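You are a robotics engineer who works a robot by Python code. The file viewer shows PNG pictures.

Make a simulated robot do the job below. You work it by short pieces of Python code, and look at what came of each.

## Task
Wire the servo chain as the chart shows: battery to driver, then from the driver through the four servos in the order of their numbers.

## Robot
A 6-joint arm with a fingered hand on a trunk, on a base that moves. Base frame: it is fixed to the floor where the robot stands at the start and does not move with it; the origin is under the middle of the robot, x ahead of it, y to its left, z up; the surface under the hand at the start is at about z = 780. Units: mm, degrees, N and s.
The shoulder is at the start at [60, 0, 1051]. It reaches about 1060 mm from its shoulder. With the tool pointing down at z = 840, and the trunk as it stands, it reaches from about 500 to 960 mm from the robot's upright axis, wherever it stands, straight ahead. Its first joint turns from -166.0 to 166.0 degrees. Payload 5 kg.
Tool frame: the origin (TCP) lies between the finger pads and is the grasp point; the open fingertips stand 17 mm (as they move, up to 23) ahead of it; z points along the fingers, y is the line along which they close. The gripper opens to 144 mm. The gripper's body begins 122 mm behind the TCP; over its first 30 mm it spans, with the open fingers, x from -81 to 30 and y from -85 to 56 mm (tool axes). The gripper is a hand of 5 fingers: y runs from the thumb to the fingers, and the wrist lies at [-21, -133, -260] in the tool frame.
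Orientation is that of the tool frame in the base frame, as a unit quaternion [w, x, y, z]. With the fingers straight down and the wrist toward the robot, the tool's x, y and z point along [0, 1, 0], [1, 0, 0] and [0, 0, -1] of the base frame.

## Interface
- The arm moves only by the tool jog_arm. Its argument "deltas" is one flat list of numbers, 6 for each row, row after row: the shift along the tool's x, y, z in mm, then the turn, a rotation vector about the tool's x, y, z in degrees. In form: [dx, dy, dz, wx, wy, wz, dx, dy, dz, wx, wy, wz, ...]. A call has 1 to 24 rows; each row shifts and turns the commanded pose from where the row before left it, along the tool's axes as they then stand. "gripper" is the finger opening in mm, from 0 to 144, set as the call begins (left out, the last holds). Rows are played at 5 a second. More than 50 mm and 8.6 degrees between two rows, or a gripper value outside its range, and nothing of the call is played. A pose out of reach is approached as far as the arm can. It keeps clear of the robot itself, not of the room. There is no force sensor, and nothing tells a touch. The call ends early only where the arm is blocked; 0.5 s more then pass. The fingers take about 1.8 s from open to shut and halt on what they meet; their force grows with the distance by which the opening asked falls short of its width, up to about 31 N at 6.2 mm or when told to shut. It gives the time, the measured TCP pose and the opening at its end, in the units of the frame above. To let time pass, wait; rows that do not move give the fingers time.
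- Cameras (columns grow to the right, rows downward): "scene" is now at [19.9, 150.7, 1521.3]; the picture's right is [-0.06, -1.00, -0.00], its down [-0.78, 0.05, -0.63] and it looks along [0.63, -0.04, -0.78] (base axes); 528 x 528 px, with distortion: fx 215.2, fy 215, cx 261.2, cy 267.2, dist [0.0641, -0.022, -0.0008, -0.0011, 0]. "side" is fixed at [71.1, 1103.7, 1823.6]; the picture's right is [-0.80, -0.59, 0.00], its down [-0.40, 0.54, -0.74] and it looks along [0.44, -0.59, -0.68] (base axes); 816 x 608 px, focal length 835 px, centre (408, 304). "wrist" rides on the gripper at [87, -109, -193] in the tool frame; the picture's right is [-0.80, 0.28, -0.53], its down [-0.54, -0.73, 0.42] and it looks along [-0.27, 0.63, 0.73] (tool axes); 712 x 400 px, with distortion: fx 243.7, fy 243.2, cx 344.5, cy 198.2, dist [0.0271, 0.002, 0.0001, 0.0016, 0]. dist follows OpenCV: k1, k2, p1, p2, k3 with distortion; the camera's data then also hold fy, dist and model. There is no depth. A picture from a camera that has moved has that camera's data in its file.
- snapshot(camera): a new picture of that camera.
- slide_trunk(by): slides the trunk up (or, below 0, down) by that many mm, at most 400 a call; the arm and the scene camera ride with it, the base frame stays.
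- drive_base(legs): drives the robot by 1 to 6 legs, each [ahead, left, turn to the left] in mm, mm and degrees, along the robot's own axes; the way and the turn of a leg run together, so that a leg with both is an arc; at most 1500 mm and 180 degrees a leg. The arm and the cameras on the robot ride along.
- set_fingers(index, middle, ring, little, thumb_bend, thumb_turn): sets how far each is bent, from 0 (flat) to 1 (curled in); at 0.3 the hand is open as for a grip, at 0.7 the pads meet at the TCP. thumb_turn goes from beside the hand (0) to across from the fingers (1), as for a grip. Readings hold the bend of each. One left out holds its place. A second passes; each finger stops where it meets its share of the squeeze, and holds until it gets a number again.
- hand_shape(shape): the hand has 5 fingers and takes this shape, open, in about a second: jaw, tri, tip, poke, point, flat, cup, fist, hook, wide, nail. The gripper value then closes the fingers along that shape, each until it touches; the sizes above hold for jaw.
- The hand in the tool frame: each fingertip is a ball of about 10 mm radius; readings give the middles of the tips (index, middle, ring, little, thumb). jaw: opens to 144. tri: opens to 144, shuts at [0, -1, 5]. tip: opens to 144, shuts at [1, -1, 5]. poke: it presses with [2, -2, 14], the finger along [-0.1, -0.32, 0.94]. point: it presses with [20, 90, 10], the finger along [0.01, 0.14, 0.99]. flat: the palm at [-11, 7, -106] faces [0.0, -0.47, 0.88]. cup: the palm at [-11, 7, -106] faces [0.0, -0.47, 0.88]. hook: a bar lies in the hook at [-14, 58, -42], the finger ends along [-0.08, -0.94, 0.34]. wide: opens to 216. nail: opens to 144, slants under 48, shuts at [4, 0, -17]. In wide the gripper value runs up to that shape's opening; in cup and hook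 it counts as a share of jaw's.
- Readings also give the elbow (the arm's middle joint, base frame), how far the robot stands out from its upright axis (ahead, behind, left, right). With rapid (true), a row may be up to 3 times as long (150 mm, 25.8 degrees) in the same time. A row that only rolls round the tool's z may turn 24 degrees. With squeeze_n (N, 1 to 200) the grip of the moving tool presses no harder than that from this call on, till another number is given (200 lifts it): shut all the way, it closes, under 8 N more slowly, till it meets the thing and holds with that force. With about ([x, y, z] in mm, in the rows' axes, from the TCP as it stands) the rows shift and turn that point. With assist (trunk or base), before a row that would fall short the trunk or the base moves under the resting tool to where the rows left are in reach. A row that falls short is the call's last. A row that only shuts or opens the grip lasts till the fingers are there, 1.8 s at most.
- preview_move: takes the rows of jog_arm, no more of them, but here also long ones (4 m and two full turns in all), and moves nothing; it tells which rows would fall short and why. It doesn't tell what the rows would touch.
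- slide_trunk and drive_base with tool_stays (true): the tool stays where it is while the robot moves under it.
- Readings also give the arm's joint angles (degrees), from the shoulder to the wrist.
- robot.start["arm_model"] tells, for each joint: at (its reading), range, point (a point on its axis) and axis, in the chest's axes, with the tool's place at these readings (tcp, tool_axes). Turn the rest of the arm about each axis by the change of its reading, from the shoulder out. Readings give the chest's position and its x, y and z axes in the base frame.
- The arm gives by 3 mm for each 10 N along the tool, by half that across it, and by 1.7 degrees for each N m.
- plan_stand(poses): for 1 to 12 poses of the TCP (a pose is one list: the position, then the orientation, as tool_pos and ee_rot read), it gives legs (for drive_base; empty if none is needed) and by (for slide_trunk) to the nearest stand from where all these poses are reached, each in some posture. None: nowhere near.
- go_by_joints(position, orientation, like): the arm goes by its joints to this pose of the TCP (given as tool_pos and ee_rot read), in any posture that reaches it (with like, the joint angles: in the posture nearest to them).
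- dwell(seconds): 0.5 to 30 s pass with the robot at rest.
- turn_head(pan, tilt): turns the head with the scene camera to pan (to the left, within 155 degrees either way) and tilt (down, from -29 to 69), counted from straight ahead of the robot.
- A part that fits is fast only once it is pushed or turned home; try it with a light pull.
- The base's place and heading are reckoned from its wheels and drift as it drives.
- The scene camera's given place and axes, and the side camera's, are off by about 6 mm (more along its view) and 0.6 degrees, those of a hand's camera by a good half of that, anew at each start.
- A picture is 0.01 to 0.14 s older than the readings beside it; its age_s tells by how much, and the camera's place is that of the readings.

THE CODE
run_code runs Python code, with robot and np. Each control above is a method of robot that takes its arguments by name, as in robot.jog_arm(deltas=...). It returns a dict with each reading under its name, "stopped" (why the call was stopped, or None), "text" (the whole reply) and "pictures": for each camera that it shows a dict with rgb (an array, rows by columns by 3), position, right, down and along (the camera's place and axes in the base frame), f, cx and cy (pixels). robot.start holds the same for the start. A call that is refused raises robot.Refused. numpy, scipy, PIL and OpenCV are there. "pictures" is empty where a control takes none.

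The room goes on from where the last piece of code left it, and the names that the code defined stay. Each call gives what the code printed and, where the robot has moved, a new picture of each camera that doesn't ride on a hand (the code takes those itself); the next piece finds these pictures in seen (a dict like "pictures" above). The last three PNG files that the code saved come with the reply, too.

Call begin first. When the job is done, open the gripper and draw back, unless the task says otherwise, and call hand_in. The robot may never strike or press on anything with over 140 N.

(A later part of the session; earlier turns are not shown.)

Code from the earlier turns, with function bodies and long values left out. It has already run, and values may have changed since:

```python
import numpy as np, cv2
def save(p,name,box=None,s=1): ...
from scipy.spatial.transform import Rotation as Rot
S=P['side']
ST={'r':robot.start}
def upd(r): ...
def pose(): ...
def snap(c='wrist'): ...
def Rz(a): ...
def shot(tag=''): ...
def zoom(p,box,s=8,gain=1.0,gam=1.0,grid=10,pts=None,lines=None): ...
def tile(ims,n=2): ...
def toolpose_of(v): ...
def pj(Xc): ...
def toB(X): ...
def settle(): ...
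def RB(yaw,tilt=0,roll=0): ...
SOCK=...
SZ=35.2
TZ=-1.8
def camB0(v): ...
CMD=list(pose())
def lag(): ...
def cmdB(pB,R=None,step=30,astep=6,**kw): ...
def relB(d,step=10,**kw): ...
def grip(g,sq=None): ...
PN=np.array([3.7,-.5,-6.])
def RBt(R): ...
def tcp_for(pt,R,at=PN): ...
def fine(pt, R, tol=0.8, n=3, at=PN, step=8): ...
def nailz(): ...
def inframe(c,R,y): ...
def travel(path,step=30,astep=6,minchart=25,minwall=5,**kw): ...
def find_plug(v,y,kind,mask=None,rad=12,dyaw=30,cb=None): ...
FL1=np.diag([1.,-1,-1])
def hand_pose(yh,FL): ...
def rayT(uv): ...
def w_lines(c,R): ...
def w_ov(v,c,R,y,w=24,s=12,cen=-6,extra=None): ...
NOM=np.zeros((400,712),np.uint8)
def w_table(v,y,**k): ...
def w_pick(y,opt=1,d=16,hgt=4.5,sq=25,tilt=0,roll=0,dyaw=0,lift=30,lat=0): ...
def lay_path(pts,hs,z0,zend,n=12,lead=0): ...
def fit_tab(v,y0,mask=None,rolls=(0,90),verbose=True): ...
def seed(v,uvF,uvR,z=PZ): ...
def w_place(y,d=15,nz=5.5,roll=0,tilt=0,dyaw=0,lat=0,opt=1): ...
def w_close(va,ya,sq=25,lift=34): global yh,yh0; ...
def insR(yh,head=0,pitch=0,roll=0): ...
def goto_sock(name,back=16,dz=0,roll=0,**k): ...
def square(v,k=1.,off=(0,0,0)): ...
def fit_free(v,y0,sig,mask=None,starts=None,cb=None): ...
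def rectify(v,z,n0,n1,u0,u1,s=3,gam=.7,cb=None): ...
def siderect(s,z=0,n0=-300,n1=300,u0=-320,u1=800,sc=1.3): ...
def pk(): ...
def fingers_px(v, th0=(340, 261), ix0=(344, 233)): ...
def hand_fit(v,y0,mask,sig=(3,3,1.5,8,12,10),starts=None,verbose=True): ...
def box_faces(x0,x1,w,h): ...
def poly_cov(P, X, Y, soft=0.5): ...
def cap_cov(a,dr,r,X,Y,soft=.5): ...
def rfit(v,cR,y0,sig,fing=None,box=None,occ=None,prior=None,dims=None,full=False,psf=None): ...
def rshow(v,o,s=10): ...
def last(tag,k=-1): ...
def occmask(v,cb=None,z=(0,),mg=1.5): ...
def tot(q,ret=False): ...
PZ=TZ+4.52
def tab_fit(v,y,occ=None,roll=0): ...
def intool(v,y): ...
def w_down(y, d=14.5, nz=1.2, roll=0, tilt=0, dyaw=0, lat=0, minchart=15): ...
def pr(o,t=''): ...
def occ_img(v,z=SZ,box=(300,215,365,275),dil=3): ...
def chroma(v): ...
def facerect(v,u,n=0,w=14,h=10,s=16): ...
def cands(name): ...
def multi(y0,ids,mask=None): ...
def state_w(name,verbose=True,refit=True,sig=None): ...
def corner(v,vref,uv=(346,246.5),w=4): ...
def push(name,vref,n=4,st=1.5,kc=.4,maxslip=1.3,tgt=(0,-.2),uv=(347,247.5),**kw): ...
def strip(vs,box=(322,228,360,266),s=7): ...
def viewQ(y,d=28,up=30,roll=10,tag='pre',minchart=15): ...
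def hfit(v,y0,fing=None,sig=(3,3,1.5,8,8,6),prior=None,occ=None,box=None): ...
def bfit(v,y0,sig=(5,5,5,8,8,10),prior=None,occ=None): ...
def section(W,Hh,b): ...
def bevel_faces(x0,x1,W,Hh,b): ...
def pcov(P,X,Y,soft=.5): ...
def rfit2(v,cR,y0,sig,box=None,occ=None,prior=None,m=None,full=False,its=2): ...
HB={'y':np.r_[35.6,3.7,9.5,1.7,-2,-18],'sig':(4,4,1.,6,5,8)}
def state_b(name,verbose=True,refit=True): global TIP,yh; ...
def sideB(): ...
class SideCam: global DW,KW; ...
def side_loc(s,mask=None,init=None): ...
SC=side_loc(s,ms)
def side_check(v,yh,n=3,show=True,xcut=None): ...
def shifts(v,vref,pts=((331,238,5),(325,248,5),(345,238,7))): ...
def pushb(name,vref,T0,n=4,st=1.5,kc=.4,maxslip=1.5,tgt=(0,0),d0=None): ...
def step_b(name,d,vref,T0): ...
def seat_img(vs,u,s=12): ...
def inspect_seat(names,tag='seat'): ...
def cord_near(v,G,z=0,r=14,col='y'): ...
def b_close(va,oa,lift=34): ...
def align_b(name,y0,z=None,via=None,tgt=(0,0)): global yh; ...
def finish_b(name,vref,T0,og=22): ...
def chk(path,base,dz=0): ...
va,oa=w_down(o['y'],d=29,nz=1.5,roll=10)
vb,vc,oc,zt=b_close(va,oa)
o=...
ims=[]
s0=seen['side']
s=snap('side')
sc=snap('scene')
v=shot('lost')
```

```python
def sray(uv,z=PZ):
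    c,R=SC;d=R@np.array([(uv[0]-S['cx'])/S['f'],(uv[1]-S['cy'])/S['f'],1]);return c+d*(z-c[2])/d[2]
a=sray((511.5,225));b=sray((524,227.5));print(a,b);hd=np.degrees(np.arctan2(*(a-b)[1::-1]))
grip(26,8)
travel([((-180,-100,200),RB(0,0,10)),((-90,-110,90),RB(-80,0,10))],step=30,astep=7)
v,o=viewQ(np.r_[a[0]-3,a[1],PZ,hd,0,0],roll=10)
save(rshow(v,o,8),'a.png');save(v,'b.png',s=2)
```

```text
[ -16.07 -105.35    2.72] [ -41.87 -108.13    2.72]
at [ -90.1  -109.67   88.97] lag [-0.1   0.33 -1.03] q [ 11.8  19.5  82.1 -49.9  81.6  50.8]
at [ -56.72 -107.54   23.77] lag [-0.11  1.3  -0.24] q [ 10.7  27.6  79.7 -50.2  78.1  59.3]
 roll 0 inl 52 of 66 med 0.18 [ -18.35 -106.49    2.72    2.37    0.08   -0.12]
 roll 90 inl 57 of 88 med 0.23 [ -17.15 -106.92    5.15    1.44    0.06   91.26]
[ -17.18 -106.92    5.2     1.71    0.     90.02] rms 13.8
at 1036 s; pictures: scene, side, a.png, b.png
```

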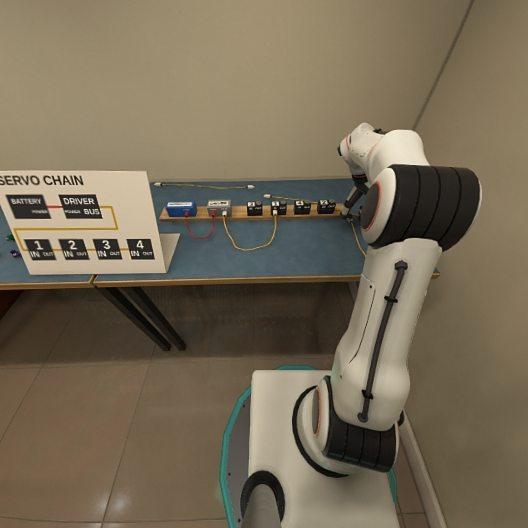

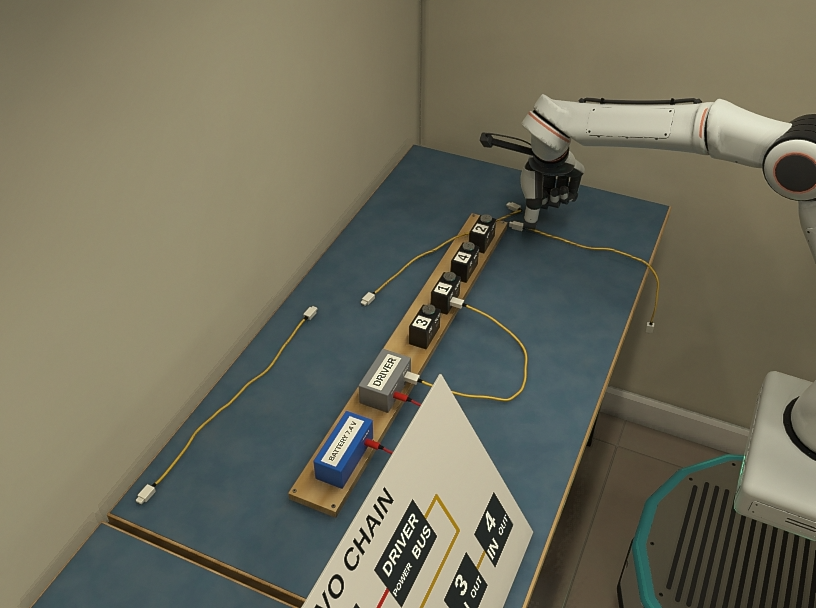

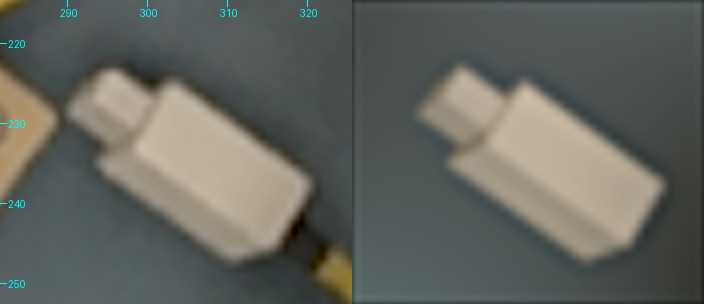

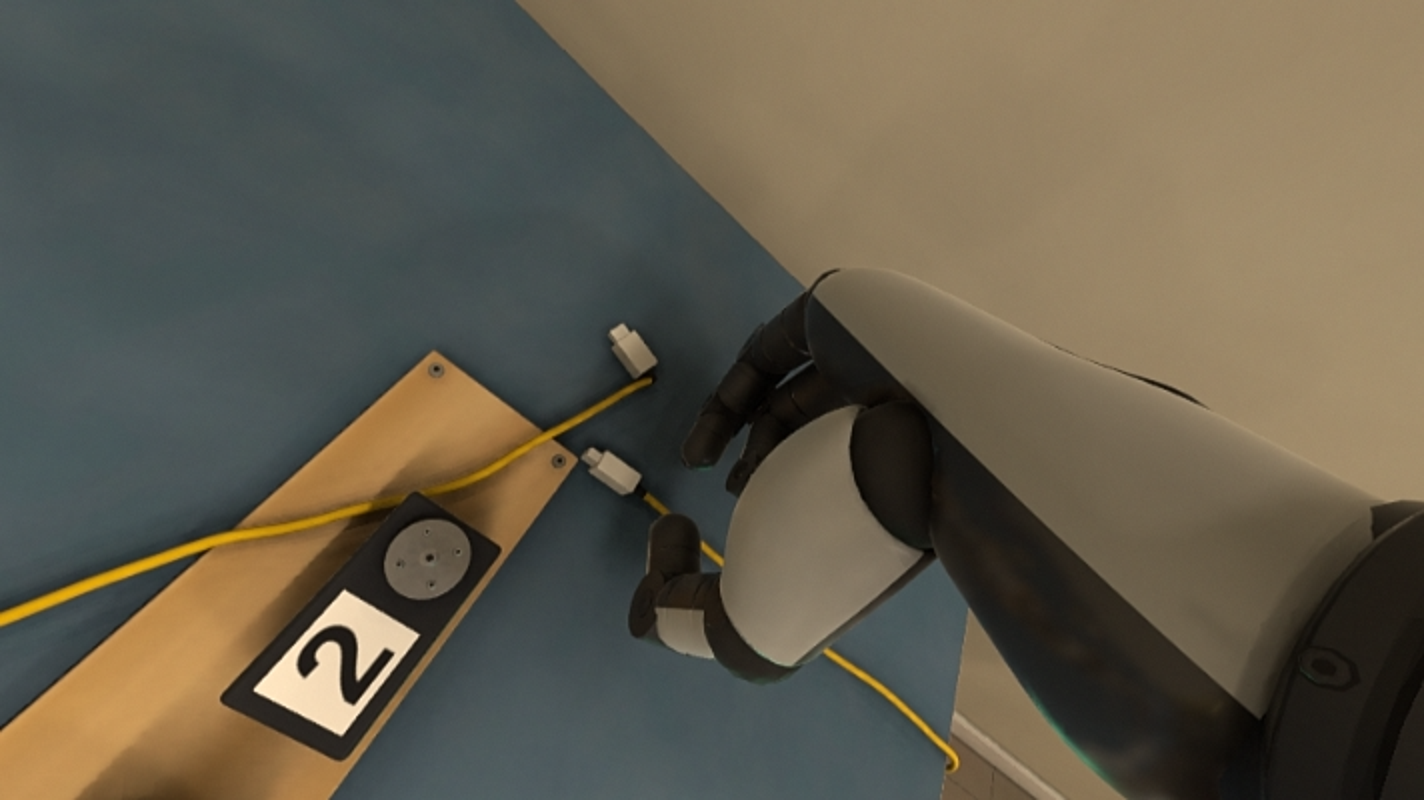

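```python
y=o['y'].copy();grip(18,8)
dv=Rz(y[3])@np.array([1.,0,0]);G=y[:3]-dv*29;Rg=RB(y[3]-90,0,24)
travel([(tcp_for([G[0],G[1],18],Rg),Rg)],step=8,astep=4)
print(fine([G[0],G[1],8],Rg,tol=.8,n=2));print(fine([G[0],G[1],4.5],Rg,tol=.7,n=2),lag())
va=shot('edge a');grip(0,8);settle();vb=shot('edge b');print(nailz())
relB([0,0,6],step=3);Rg2=RB(-100,0,-10)
travel([(tcp_for([-65,-75,12],RB(-95,0,10)),RB(-95,0,10)),(tcp_for([-80,-40,10],Rg2),Rg2)],step=6,astep=3)
vc=shot('edge c')
save(tile([zoom(x,(296,210,376,280),5,gam=.6) for x in (va,vb,vc)],3),'a.png')
res=[bfit(vc,[35,3,8,0,0,r_],sig=(4,4,1,8,8,20)) for r_ in(-110,-90,-70,-50)];ob=min(res,key=lambda o:o['rms']);pr(ob);save(rshow(vc,ob),'b.png')
```

```text
at [ -50.88 -105.27   10.17] lag [-0.96  0.64 -2.15] q [ 16.1  33.4  70.8 -37.8  85.5  49.3]
[ 0.98 -1.05  2.39]
[ 0.14 -0.68  4.79] [ 2.14 -2.44 14.97]
[ -46.55 -115.53    6.86]
at [-84.37 -39.52   2.07] lag [-0.46  1.35 -2.11] q [ -4.9  30.8  84.5 -75.9  98.2  87.3]
 [34.9, 3.0, 8.0, -0.8, -0.2, -50.9] rms 1.9 fing [] gap 0.0
at 1051 s; pictures: scene, side, a.png, b.png
```

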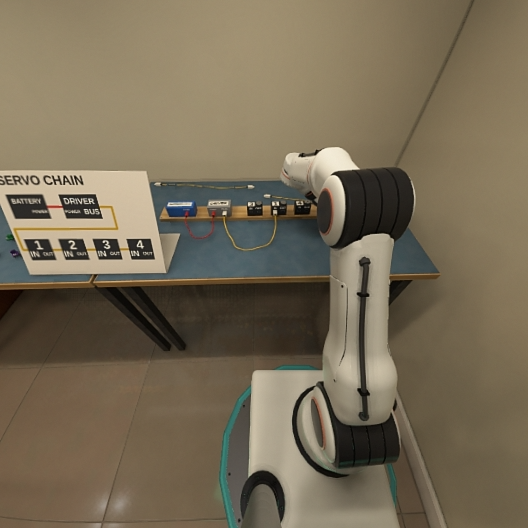

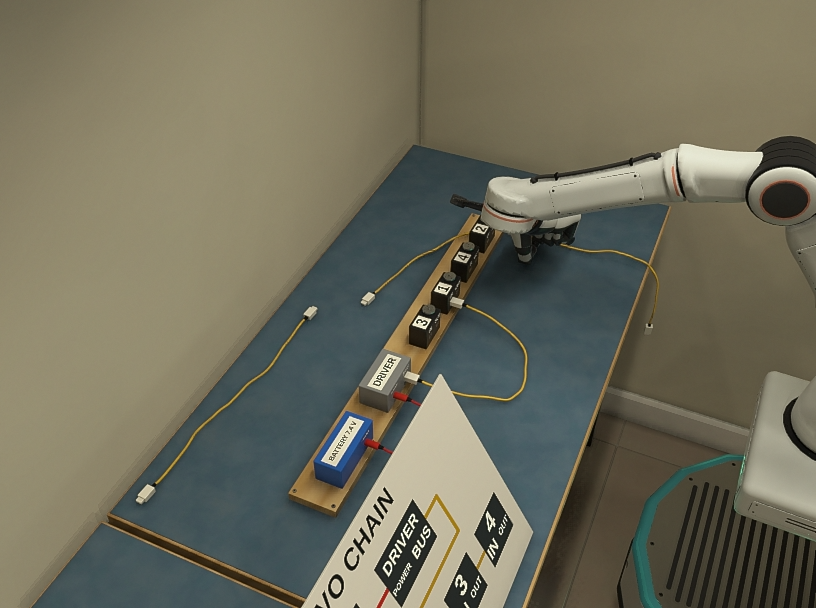

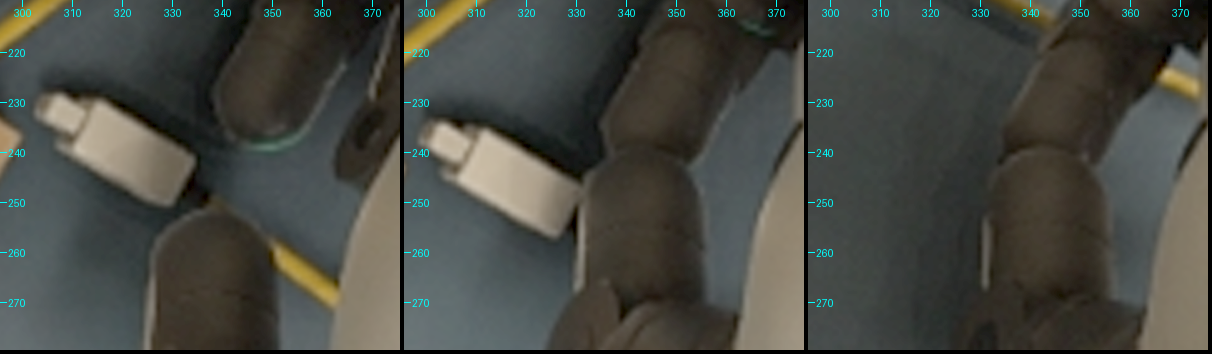

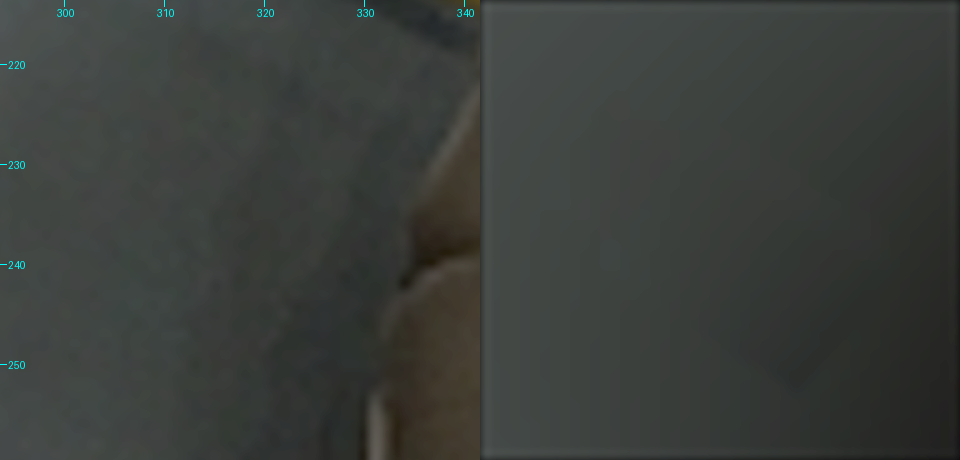

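```python
def fine(pt,R,tol=.8,n=3,at=PN,step=8):
    tgt=tcp_for(pt,R,at)
    for i in range(n+1):
        p,Rm=pose();e=toB(p)-tgt;a_=Rot.from_matrix(Rm@R.T).as_rotvec();ep=toB(p+Rm@at)-np.array(pt,float)
        if (np.linalg.norm(ep)<tol and np.degrees(np.linalg.norm(a_))<.7) or i==n:break
        if lag()[2]>3.5 and e[2]>0: print('contact',lag());break
        k=1. if np.linalg.norm(e)>2.5 else .7
        cmdB(toB(CMD[0])-k*e,Rot.from_rotvec(-k*a_).as_matrix()@CMD[1],step=step);settle()
    return ep
relB([0,0,25],step=8);grip(30,8)
v,o=viewQ(np.r_[-17,-108,PZ,2,0,0],roll=5,d=16)
save(rshow(v,o,8),'a.png');save(v,'b.png',s=2);save(rectify(v,3,-90,50,-220,-40,s=5,cb=camB0(v)),'c.png')
```

```text
at [ -42.53 -109.61   21.37] lag [ 0.16 -0.73 -2.61] q [  8.   30.7  76.4 -57.2  82.2  65.9]
 roll 0 inl 26 of 52 med 0.36 [-25.13 -81.18   2.72   6.62   0.     0.12]
 roll 90 inl 64 of 78 med 0.22 [-23.13 -81.83   5.16   4.64  -0.01  91.93]
[-23.05 -81.8    5.2    4.93   0.    90.03] rms 11.0
at 1057 s; pictures: scene, side, a.png, b.png, c.png
```

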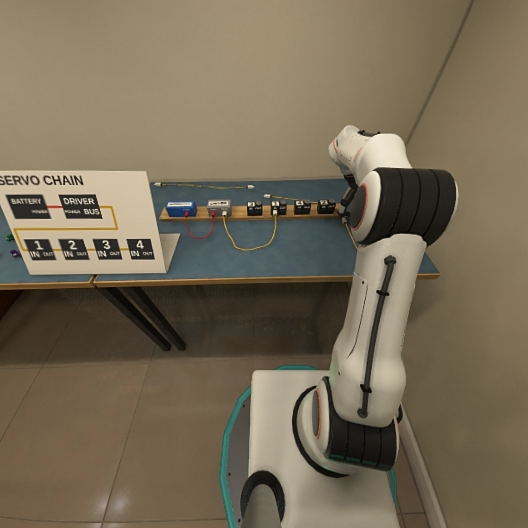

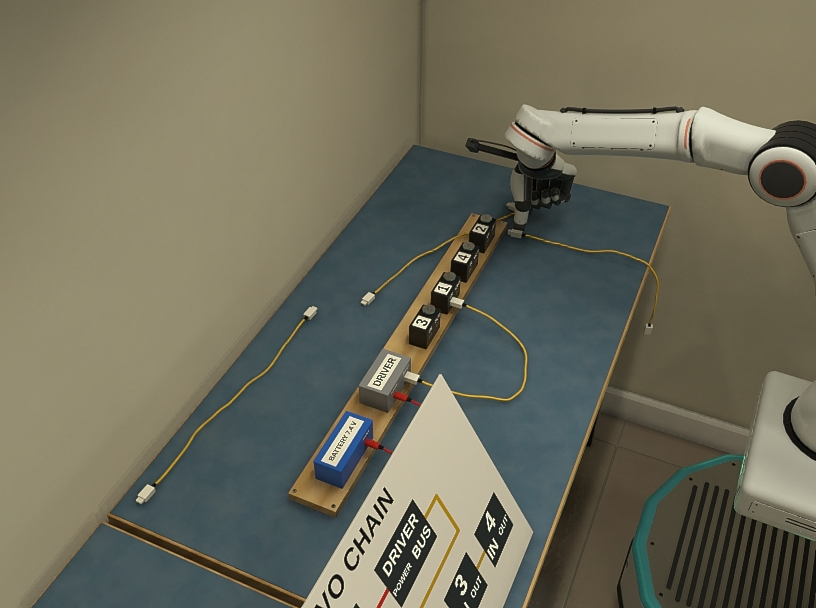

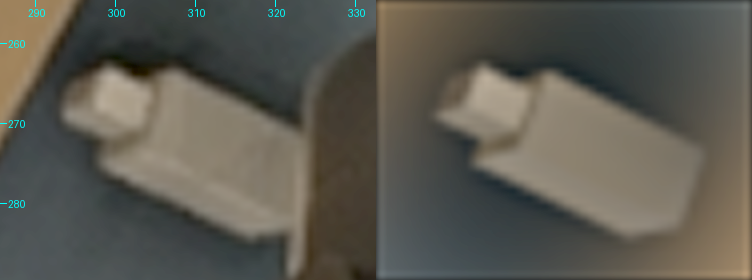

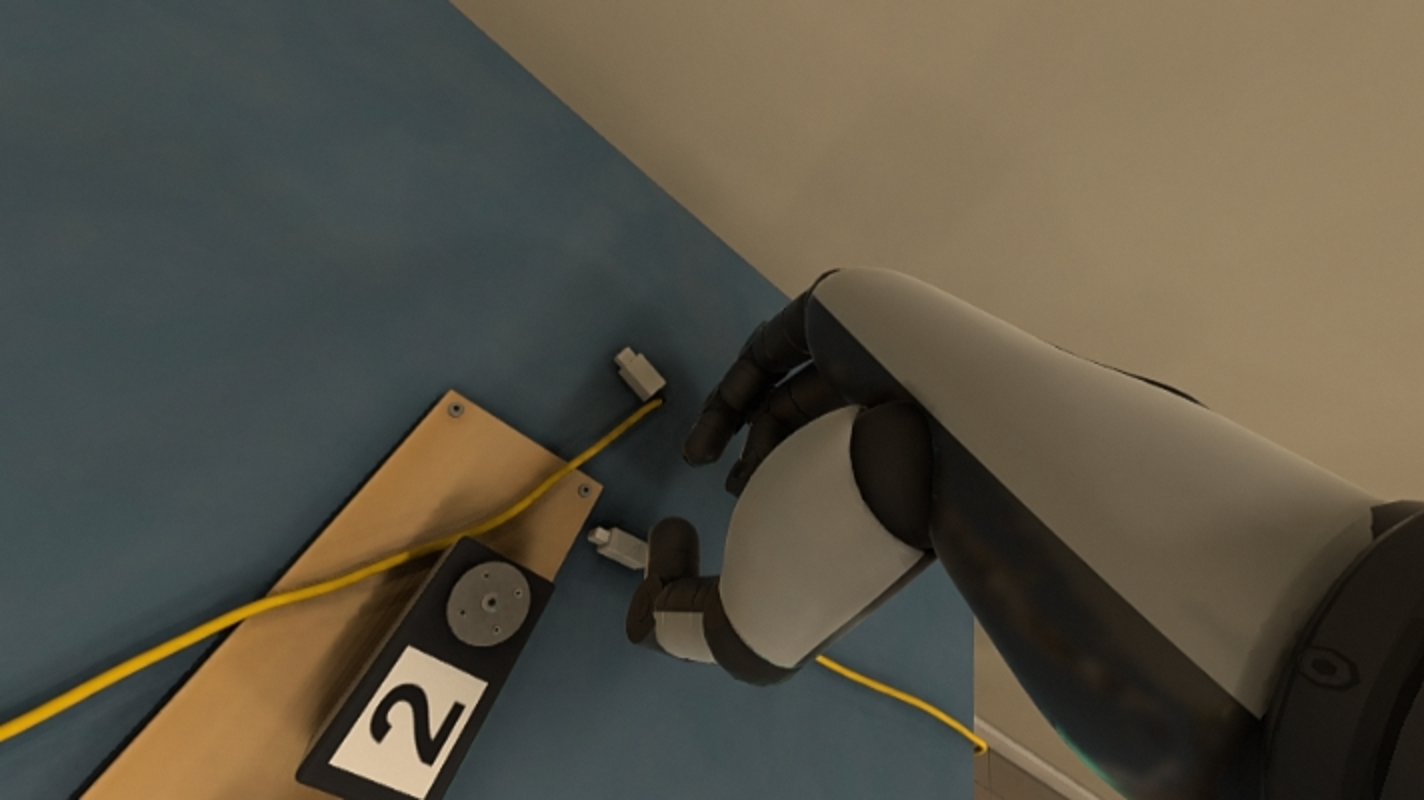

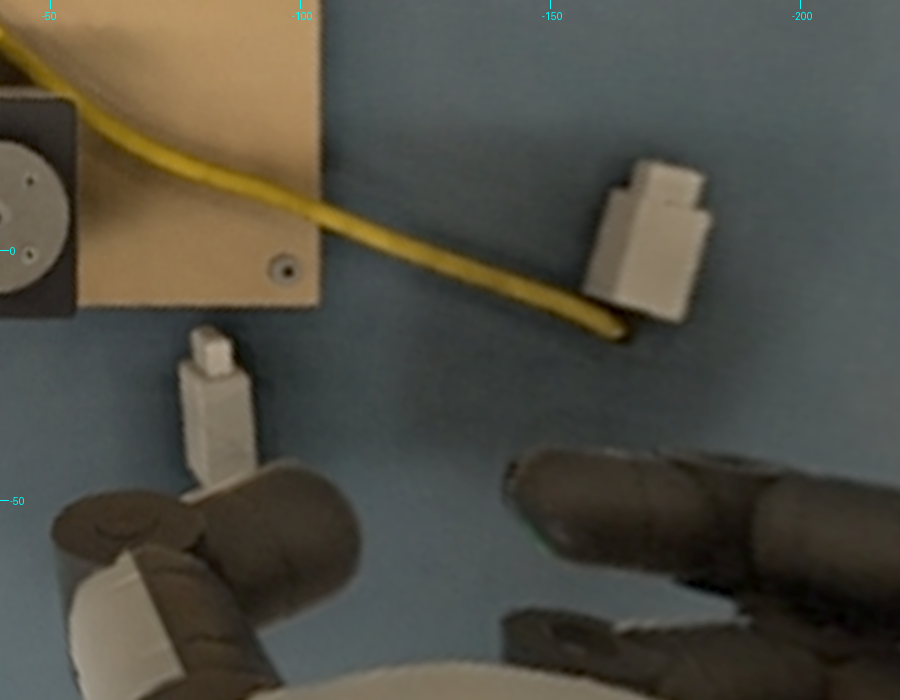

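```python
def tip_flat(y,sgn=1,nz=10.5,far=26,dyaw=0):
    grip(30,8);dv=Rz(y[3])@np.array([1.,0,0]);lv=Rz(y[3])@np.array([0,1.,0])*sgn;G=y[:3]-dv*12+lv*4;Rg=RB(y[3]-90+dyaw)
    travel([(tcp_for([G[0],G[1],26],Rg),Rg)],step=8,astep=4,minchart=15)
    fine([G[0],G[1],nz],Rg,tol=.9,n=2);ims=[]
    for d in (12,far-16):
        relB(lv*d,step=3);settle();ims.append(zoom(shot('tip'),(300,205,370,275),6,gam=.6));print(nailz())
    relB(-lv*3,step=3);relB(-lv*6-dv*10+[0,0,18],step=5);settle();v=shot('tipped');ims.append(zoom(v,(290,205,360,275),6,gam=.6))
    y2=np.r_[(y[:3]+lv*13)[:2],PZ,y[3],0,0];y2=fit_tab(v,find_plug(v,y2,'white'));return y2,tile(ims,3)
y,im=tip_flat(o['y']);save(im,'a.png')
```

```text
at [-40.45 -78.5   16.17] lag [-1.46  1.16 -3.83] q [  3.4  29.5  80.5 -62.5  81.   71.5]
[-35.9  -67.1   10.88]
[-36.18 -57.4   12.08]
 roll 0 inl 29 of 68 med 0.41 [-23.72 -81.99   2.72   1.09   0.23  -0.1 ]
 roll 90 inl 62 of 77 med 0.13 [-22.39 -79.53   5.15   3.08   0.12  90.95]
at 1068 s; pictures: scene, side, a.png
```

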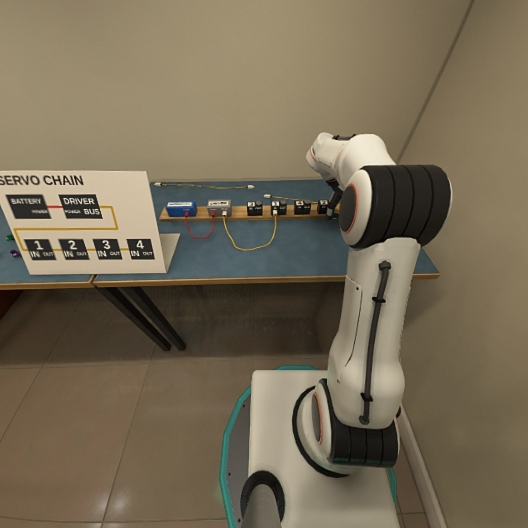

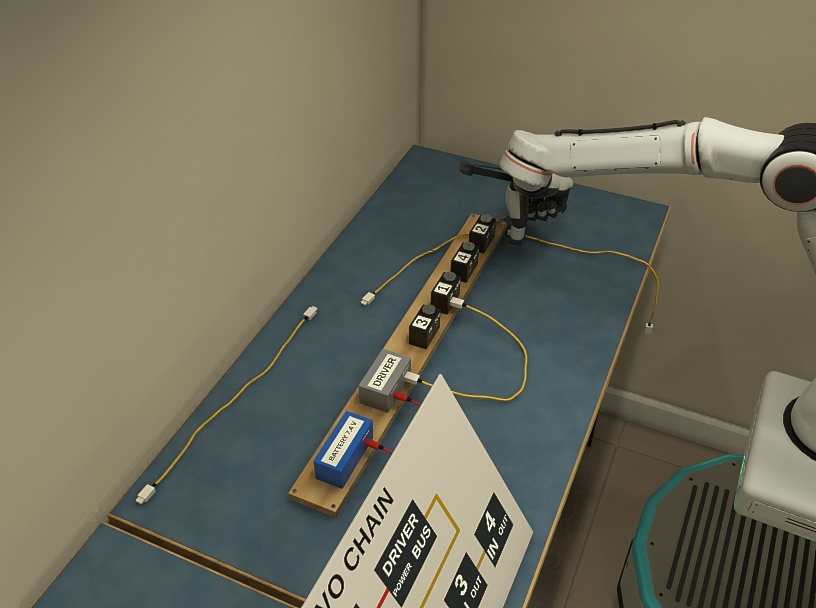

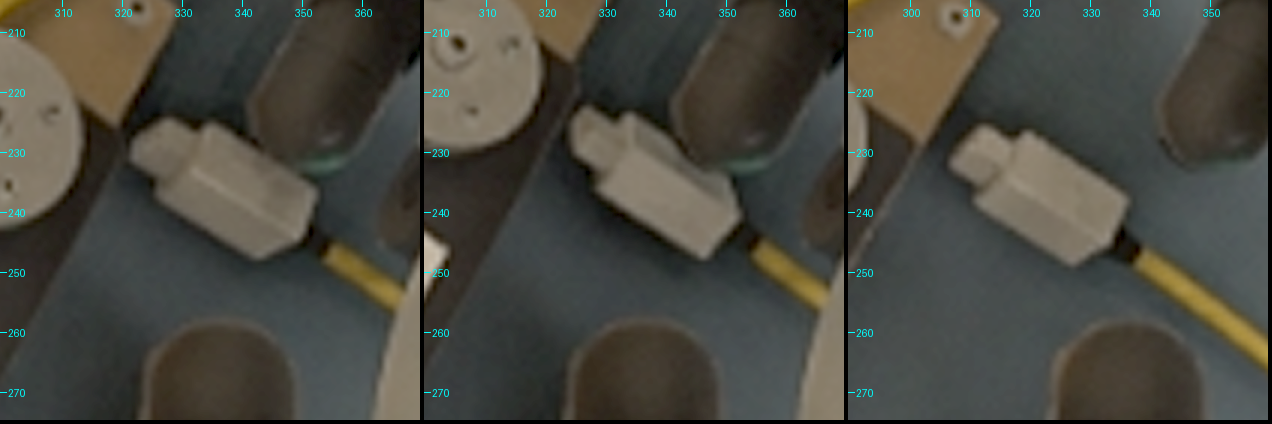

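```python
y,im=tip_flat(y,sgn=-1,nz=9,far=28);save(im,'a.png')
```

```text
at [-38.9  -83.46  17.47] lag [-1.08  1.4  -2.53] q [  3.6  30.3  79.1 -63.   82.4  71.9]
[-32.54 -94.06   8.57]
[ -30.96 -106.2     9.17]
 roll 0 inl 73 of 83 med 0.07 [-22.3  -92.42   2.72   3.3    0.04  -0.11]
 roll 90 inl 27 of 42 med 0.15 [-21.17 -92.47   5.15   2.3    0.08  89.9 ]
at 1079 s; pictures: scene, side, a.png
```

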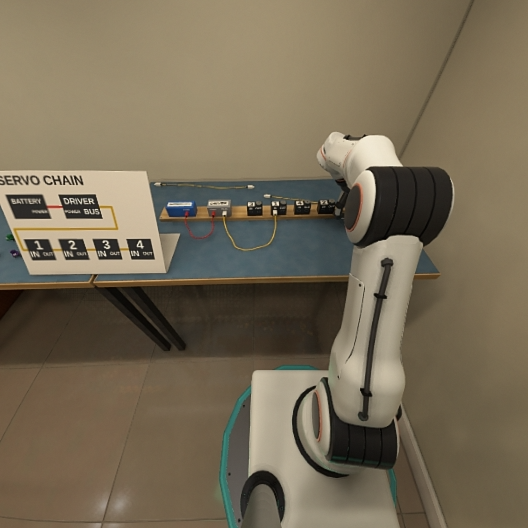

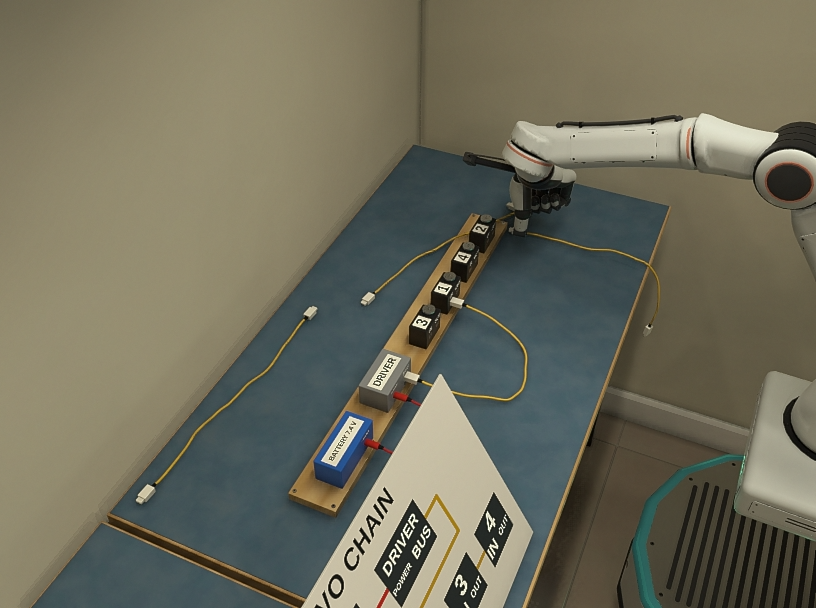

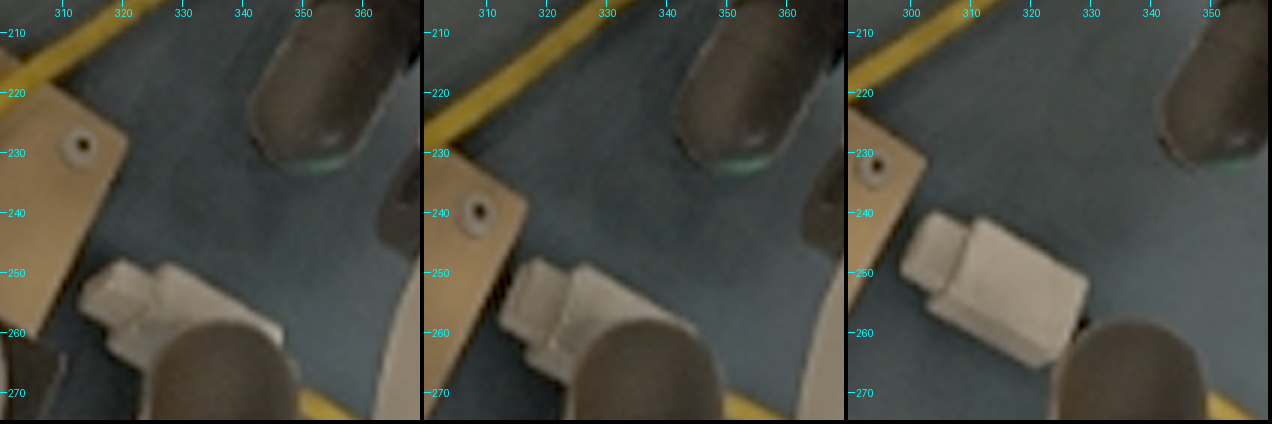

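```python
grip(24,8)
va,oa=w_down(y,d=28.5,nz=1.3,roll=8)
vb,vc,oc,zt=b_close(va,oa,lift=22)
save(tile([zoom(x,(296,216,366,276),6,gam=.6) for x in (va,vb,vc)],3),'a.png');save(rshow(vc,oc),'b.png')
```

```text
at [-56.   -91.1    9.77] lag [-1.53  2.83 -2.22] q [  8.   28.5  80.5 -53.4  79.6  65.7]
nail [-50.93 -94.13   2.6 ] lag [ 0.96 -0.11  2.7 ] plug [-22.82 -92.02   2.72   3.42] rms 9.8 in tool [32.05  0.86  6.22 -0.14  0.27 -7.44]
shut [34.5, 1.6, 8.5, 2.5, 0.3, -9.6] rms 11.8 fing [] gap 0.0
  if flat on table [34.33  1.27  7.86  2.33  0.59 -7.78] nail [-52.95 -93.61   0.99] [-1.07  0.45  1.1 ]
lift [36.6, 4.1, 9.2, 2.3, 2.9, -20.7] rms 10.8 fing [] gap 0.0
at 1095 s; pictures: scene, side, a.png, b.png
```

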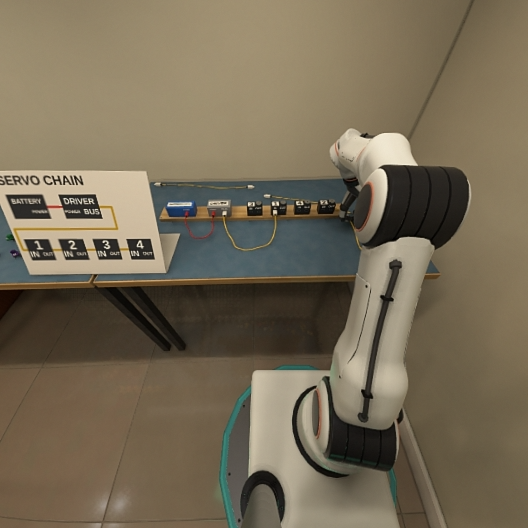

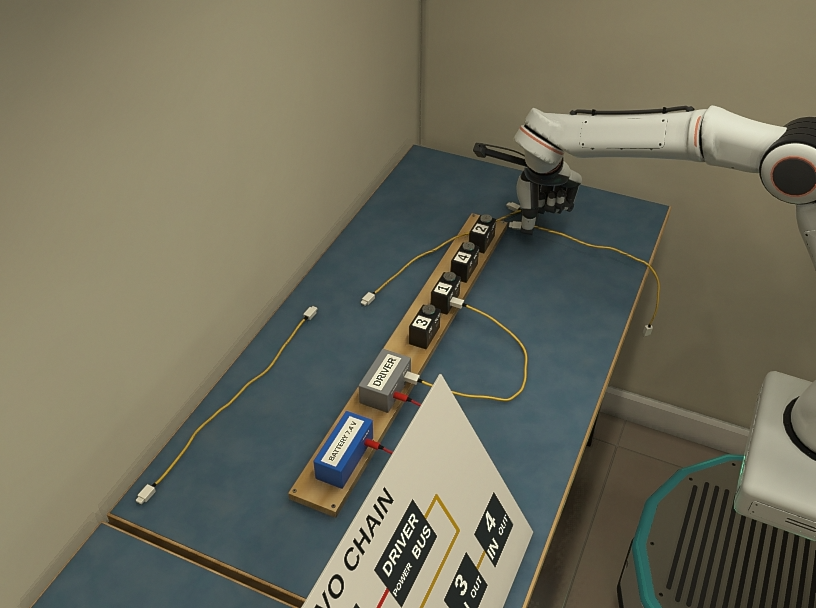

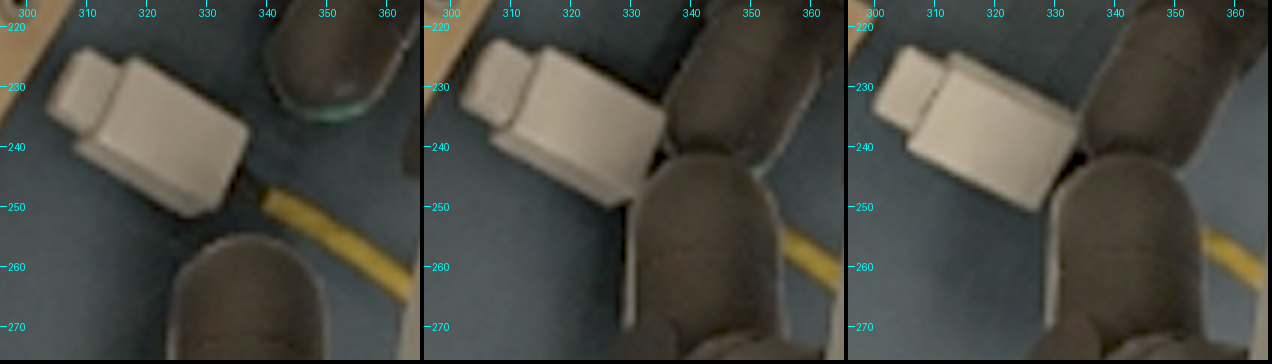

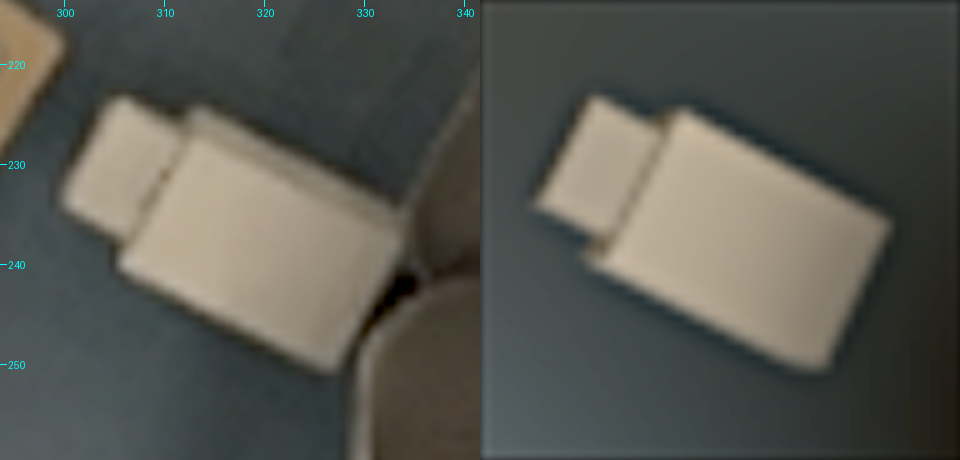

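```python
def bfit_multi(v,y0,rolls=(-75,-60,-45,-30,-15,0,15,30),occ=None,zs=1.):
    res=[bfit(v,np.r_[y0[:5],r_],sig=(4,4,zs,8,6,12),occ=occ) for r_ in rolls];res.sort(key=lambda o:o['rms']);print('   alt',[(round(o['y'][5]),round(o['rms'],1)) for o in res[:4]]);return res[0]
def world_ang(v,y): return Rot.from_matrix(RBt(toolpose_of(v)[1])@hand_pose(y,FL1)[1]).as_euler('ZYX',degrees=True)
ims=[]
for r_,p in ((8,(-70,-60,36)),(22,(-70,-30,36)),(34,(-70,-10,36))):
    Rg=RB(-90,0,r_);travel([(tcp_for(p,Rg),Rg)],step=8,astep=3);v=shot('rolltest');o=bfit_multi(v,[35.5,3,8.2,2,0,0]);pr(o);print(world_ang(v,o['y']));ims.append(rshow(v,o,7))
save(tile(ims,2),'a.png')
```

```text
at [-74.92 -58.56  28.87] lag [-1.22  1.1  -1.12] q [  5.   24.6  83.6 -54.8  84.1  68.9]
   alt [(-44, np.float64(4.2)), (-43, np.float64(4.3)), (-41, np.float64(4.5)), (-19, np.float64(5.7))]
 [35.6, 2.1, 6.6, 2.5, 3.7, -43.8] rms 4.2 fing [] gap 0.0
[  3.26   3.34 -35.7 ]
at [-74.06 -26.47  28.57] lag [-0.36  1.75 -1.68] q [  8.6  25.2  80.7 -40.2  85.7  59.2]
   alt [(-48, np.float64(6.5)), (-48, np.float64(6.7)), (-45, np.float64(6.7)), (-25, np.float64(8.9))]
 [36.1, 2.7, 7.7, 3.0, 2.5, -48.3] rms 6.5 fing [] gap 0.0
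[  4.03   1.43 -26.09]
at [-75.29  -4.56  30.27] lag [-1.59  2.5  -0.48] q [ 12.3  26.5  78.9 -28.7  88.1  50.9]
   alt [(-50, np.float64(6.8)), (-50, np.float64(6.8)), (-51, np.float64(7.5)), (-26, np.float64(9.6))]
 [35.6, 1.5, 5.7, 3.1, 1.7, -49.7] rms 6.8 fing [] gap 0.0
[  3.82  -0.16 -15.64]
at 1101 s; pictures: scene, side, a.png
```

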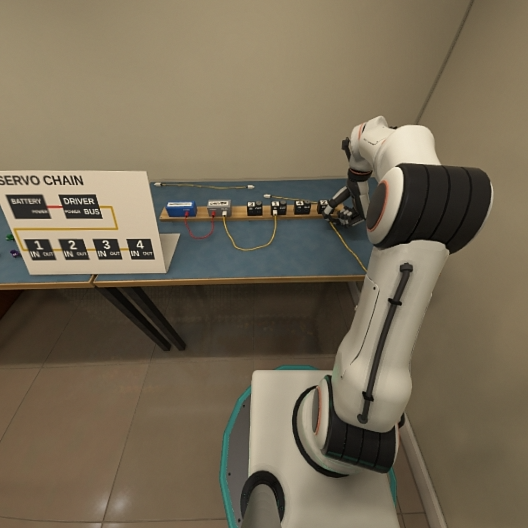

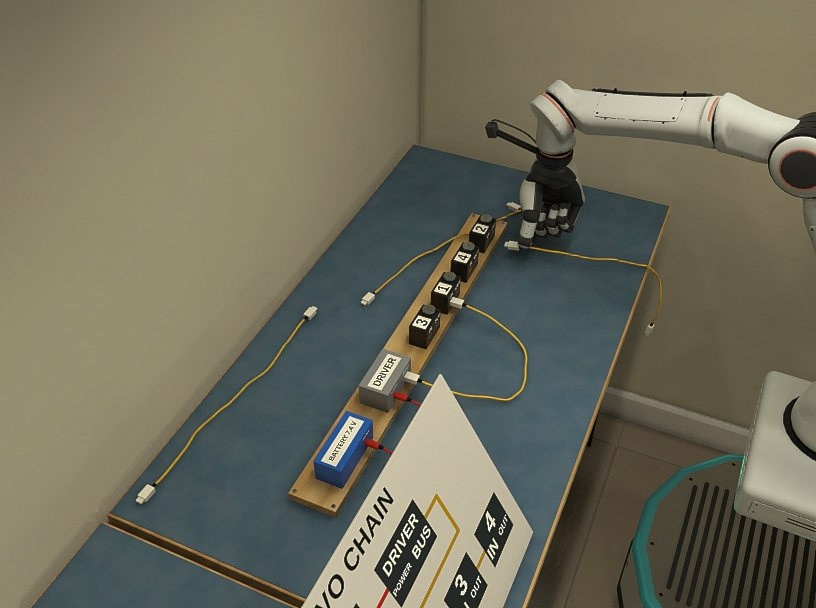

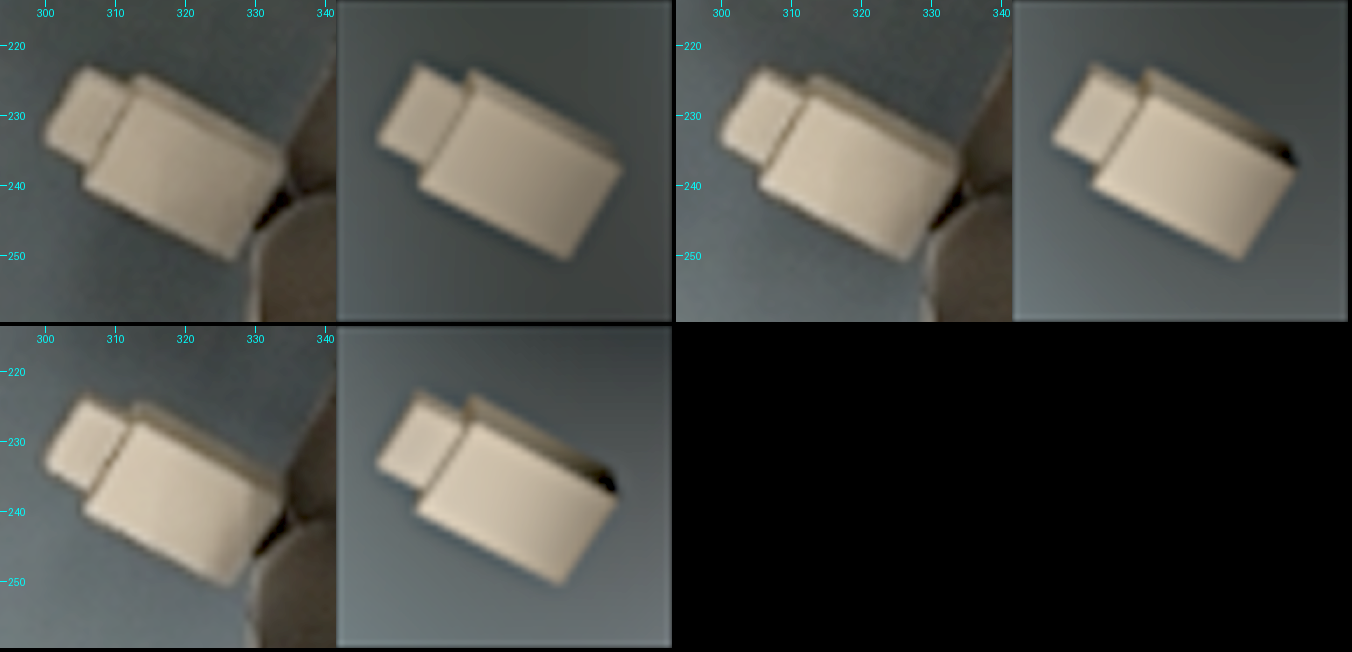

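```python
Rg=RB(-80,0,-2);travel([(tcp_for([-95,-25,12],Rg),Rg)],step=6,astep=3)
ims=[];yb=o['y']
for k in range(6):
    relB([0,-2,-2.2],step=2);settle();v=shot('flat');o=bfit_multi(v,np.r_[35.5,3,8,2,0,0],rolls=(-45,-30,-15,0));pr(o);print(nailz(),lag());ims.append(zoom(v,(296,216,356,266),5,gam=.6))
    if o['y'][5]>-5 or lag()[2]>2.5:break
relB([0,0,10],step=2);relB([0,0,20],step=5);settle();v=shot('flat');o=bfit_multi(v,np.r_[35.5,3,8,2,0,0],rolls=(-45,-30,-15,0));pr(o,'lifted');ims.append(zoom(v,(296,216,356,266),5,gam=.6))
save(tile(ims,4),'a.png')
```

```text
at [-99.39 -23.33   4.27] lag [-0.87  3.01 -1.75] q [ -2.4  18.7  98.7 -64.6  74.8  80.3]
   alt [(-44, np.float64(4.9)), (-43, np.float64(5.0)), (-19, np.float64(6.3)), (-19, np.float64(6.3))]
 [36.1, 2.4, 8.5, 1.4, 2.2, -44.1] rms 4.9 fing [] gap 0.0
[-95.32 -23.36   7.23] [-0.35  3.66 -2.55]
   alt [(-42, np.float64(4.1)), (-42, np.float64(4.2)), (-23, np.float64(5.6)), (-23, np.float64(5.6))]
 [34.4, 0.9, 8.1, 0.9, 0.4, -42.0] rms 4.1 fing [] gap 0.0
[-94.92 -27.54   5.43] [ 0.04  1.47 -2.15]
   alt [(-33, np.float64(3.9)), (-33, np.float64(3.9)), (-30, np.float64(3.9)), (-27, np.float64(4.0))]
 [34.7, 2.5, 9.5, 2.4, 0.5, -33.0] rms 3.9 fing [] gap 0.0
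[-96.23 -29.2    4.34] [-1.26  1.82 -1.05]
   alt [(-24, np.float64(3.7)), (-24, np.float64(3.7)), (-24, np.float64(3.7)), (-35, np.float64(4.2))]
 [33.3, 0.1, 8.8, 1.3, -5.3, -23.7] rms 3.7 fing [] gap 0.0
[-96.96 -29.66   2.85] [-1.97  3.36 -0.35]
   alt [(-16, np.float64(5.0)), (-17, np.float64(5.1)), (-43, np.float64(8.4)), (-64, np.float64(10.6))]
 [33.4, 0.3, 11.7, -1.3, -5.5, -16.5] rms 5.0 fing [] gap 0.0
[-97.07 -32.91   0.74] [-2.09  2.11 -0.25]
   alt [(-13, np.float64(10.2)), (-12, np.float64(10.4)), (-58, np.float64(10.5)), (-66, np.float64(10.7))]
 [36.8, 1.1, 12.1, -3.3, 8.3, -13.2] rms 10.2 fing [] gap 0.0
[-97.79 -33.27  -0.35] [-2.78  3.75  0.85]
   alt [(-24, np.float64(3.2)), (-23, np.float64(3.3)), (-33, np.float64(3.3)), (-28, np.float64(3.4))]
lifted [36.1, 2.9, 8.6, 1.5, 2.0, -23.7] rms 3.2 fing [] gap 0.0
at 1116 s; pictures: scene, side, a.png
```

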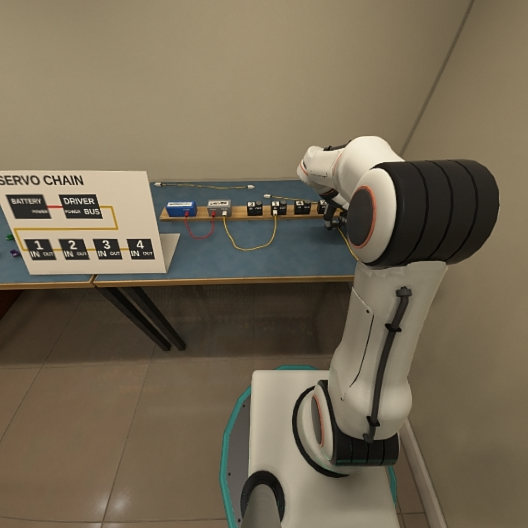

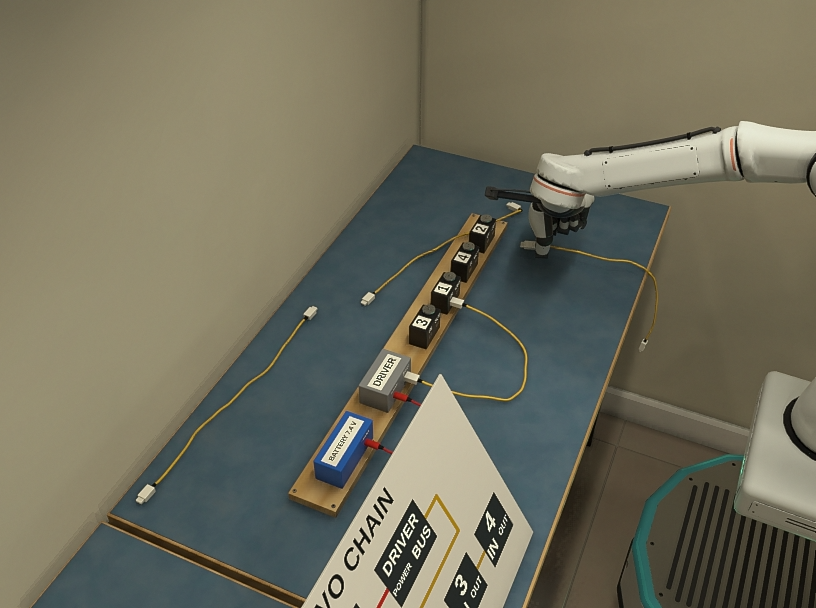

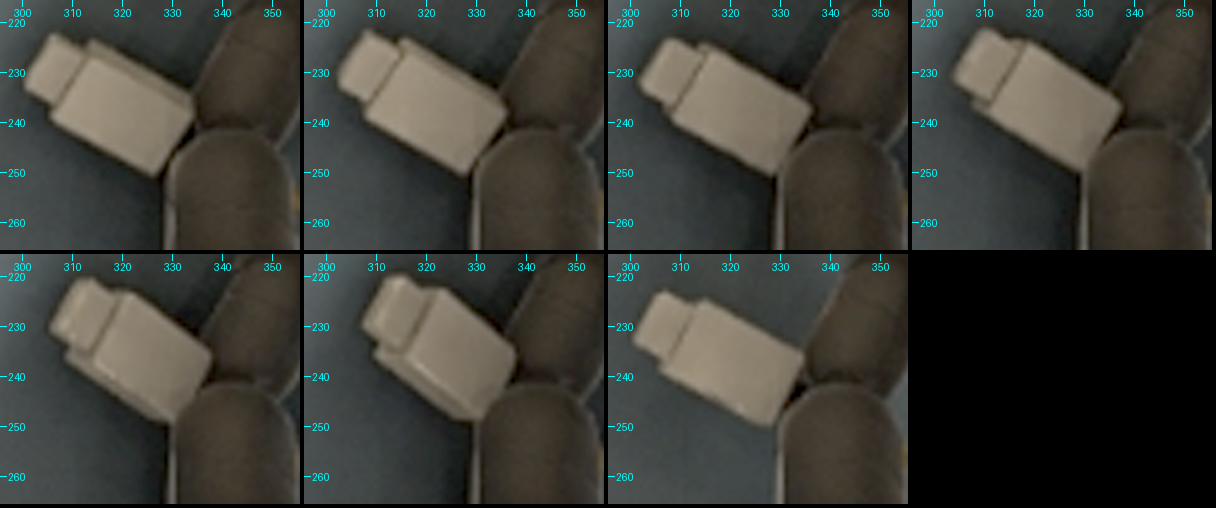

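```python
def side_avg(n=3):
    ss=[snap('side') for i in range(n)];s=dict(ss[0]);s['rgb']=np.mean([x['rgb'] for x in ss],0).round().astype(np.uint8);return s
def side_off(s,yb,xmax=None,xmin=None,keep_board=False,sig=(3,3,3,1,1,1)):
    with SideCam(s,50,150) as w:
        P=lambda X:pj((np.array(X,float)-SC[0])@SC[1]);q=P(yb[:3]);occ=NOM.copy()
        if xmax:occ[:,int(q[0]+xmax):]=1
        a,b=P([-9.4,yb[1]+100,TZ]),P([-9.4,yb[1]-100,TZ]);cv2.fillPoly(occ,[np.array([a+[1.5,0],b+[1.5,0],b-[80,0],a-[80,0]]).round().astype(np.int32)],1)
        box=(int(q[0]-11),int(q[1]-10),int(q[0]+18),int(q[1]+14));o=rfit(w,SC,yb,sig,occ=occ,box=box,full=True)
        return P(o['y'][:3])-q,np.hstack([rshow(w,o,14),zoom(w,box,14,gam=.6,lines=w_lines(*inframe(*SC,np.array(yb,float))))]),P
y0=np.r_[35.8,2.6,7.8,1.5,1.,-27];HB.update(y=y0.copy(),prior=y0.copy(),sig=(4,4,.15,6,3,5));yh=y0
goto_sock('2IN',24,dz=1)
v,e=state_b('2IN');s=side_avg()
ims=[]
for nm in('1IN','BUS'):
    d,im,P=side_off(s,[-.8,SOCK[nm],SZ,0,0,0]);print(nm,d);ims.append(im)
def held_board(v,yh):
    pt,Rt=v['tb'];Fh,Rh=hand_pose(yh,FL1);return np.r_[pt+Rt@Fh,Rot.from_matrix(Rt@Rh).as_euler('ZYX',degrees=True)]
yb=held_board(v,yh);d,im,P=side_off(s,yb,xmax=7);ims.append(im)
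dw=yb[:3]-v['cb'][0];dw/=-dw[2]
with SideCam(s,50,150): g=P(yb[:3]+dw)-P(yb[:3])
print('held',d,'per mm down',g)
save(tile(ims,1),'a.png');save(rshow(v,v['o']),'b.png')
```

```text
at [-69.74   3.72  27.47] lag [-2.62  1.38 -0.47] q [  8.1  25.6  80.3 -35.4  86.5  59.7]
387 tip [-27.5, -0.6, -0.8] ypr [0.1, -2.4, 1.1] yh [35.7, 2.2, 7.8, 2.5, -1.4, -25.9] tcp [-70.6, 1.8, -9.0] rms 4.4 lag [-2.6, 1.3, -0.5]
1IN [-0.   -0.01]
BUS [-0.3  -0.22]
held [0.11 1.87] per mm down [0.08 0.43]
at 1120 s; pictures: scene, side, a.png, b.png
```

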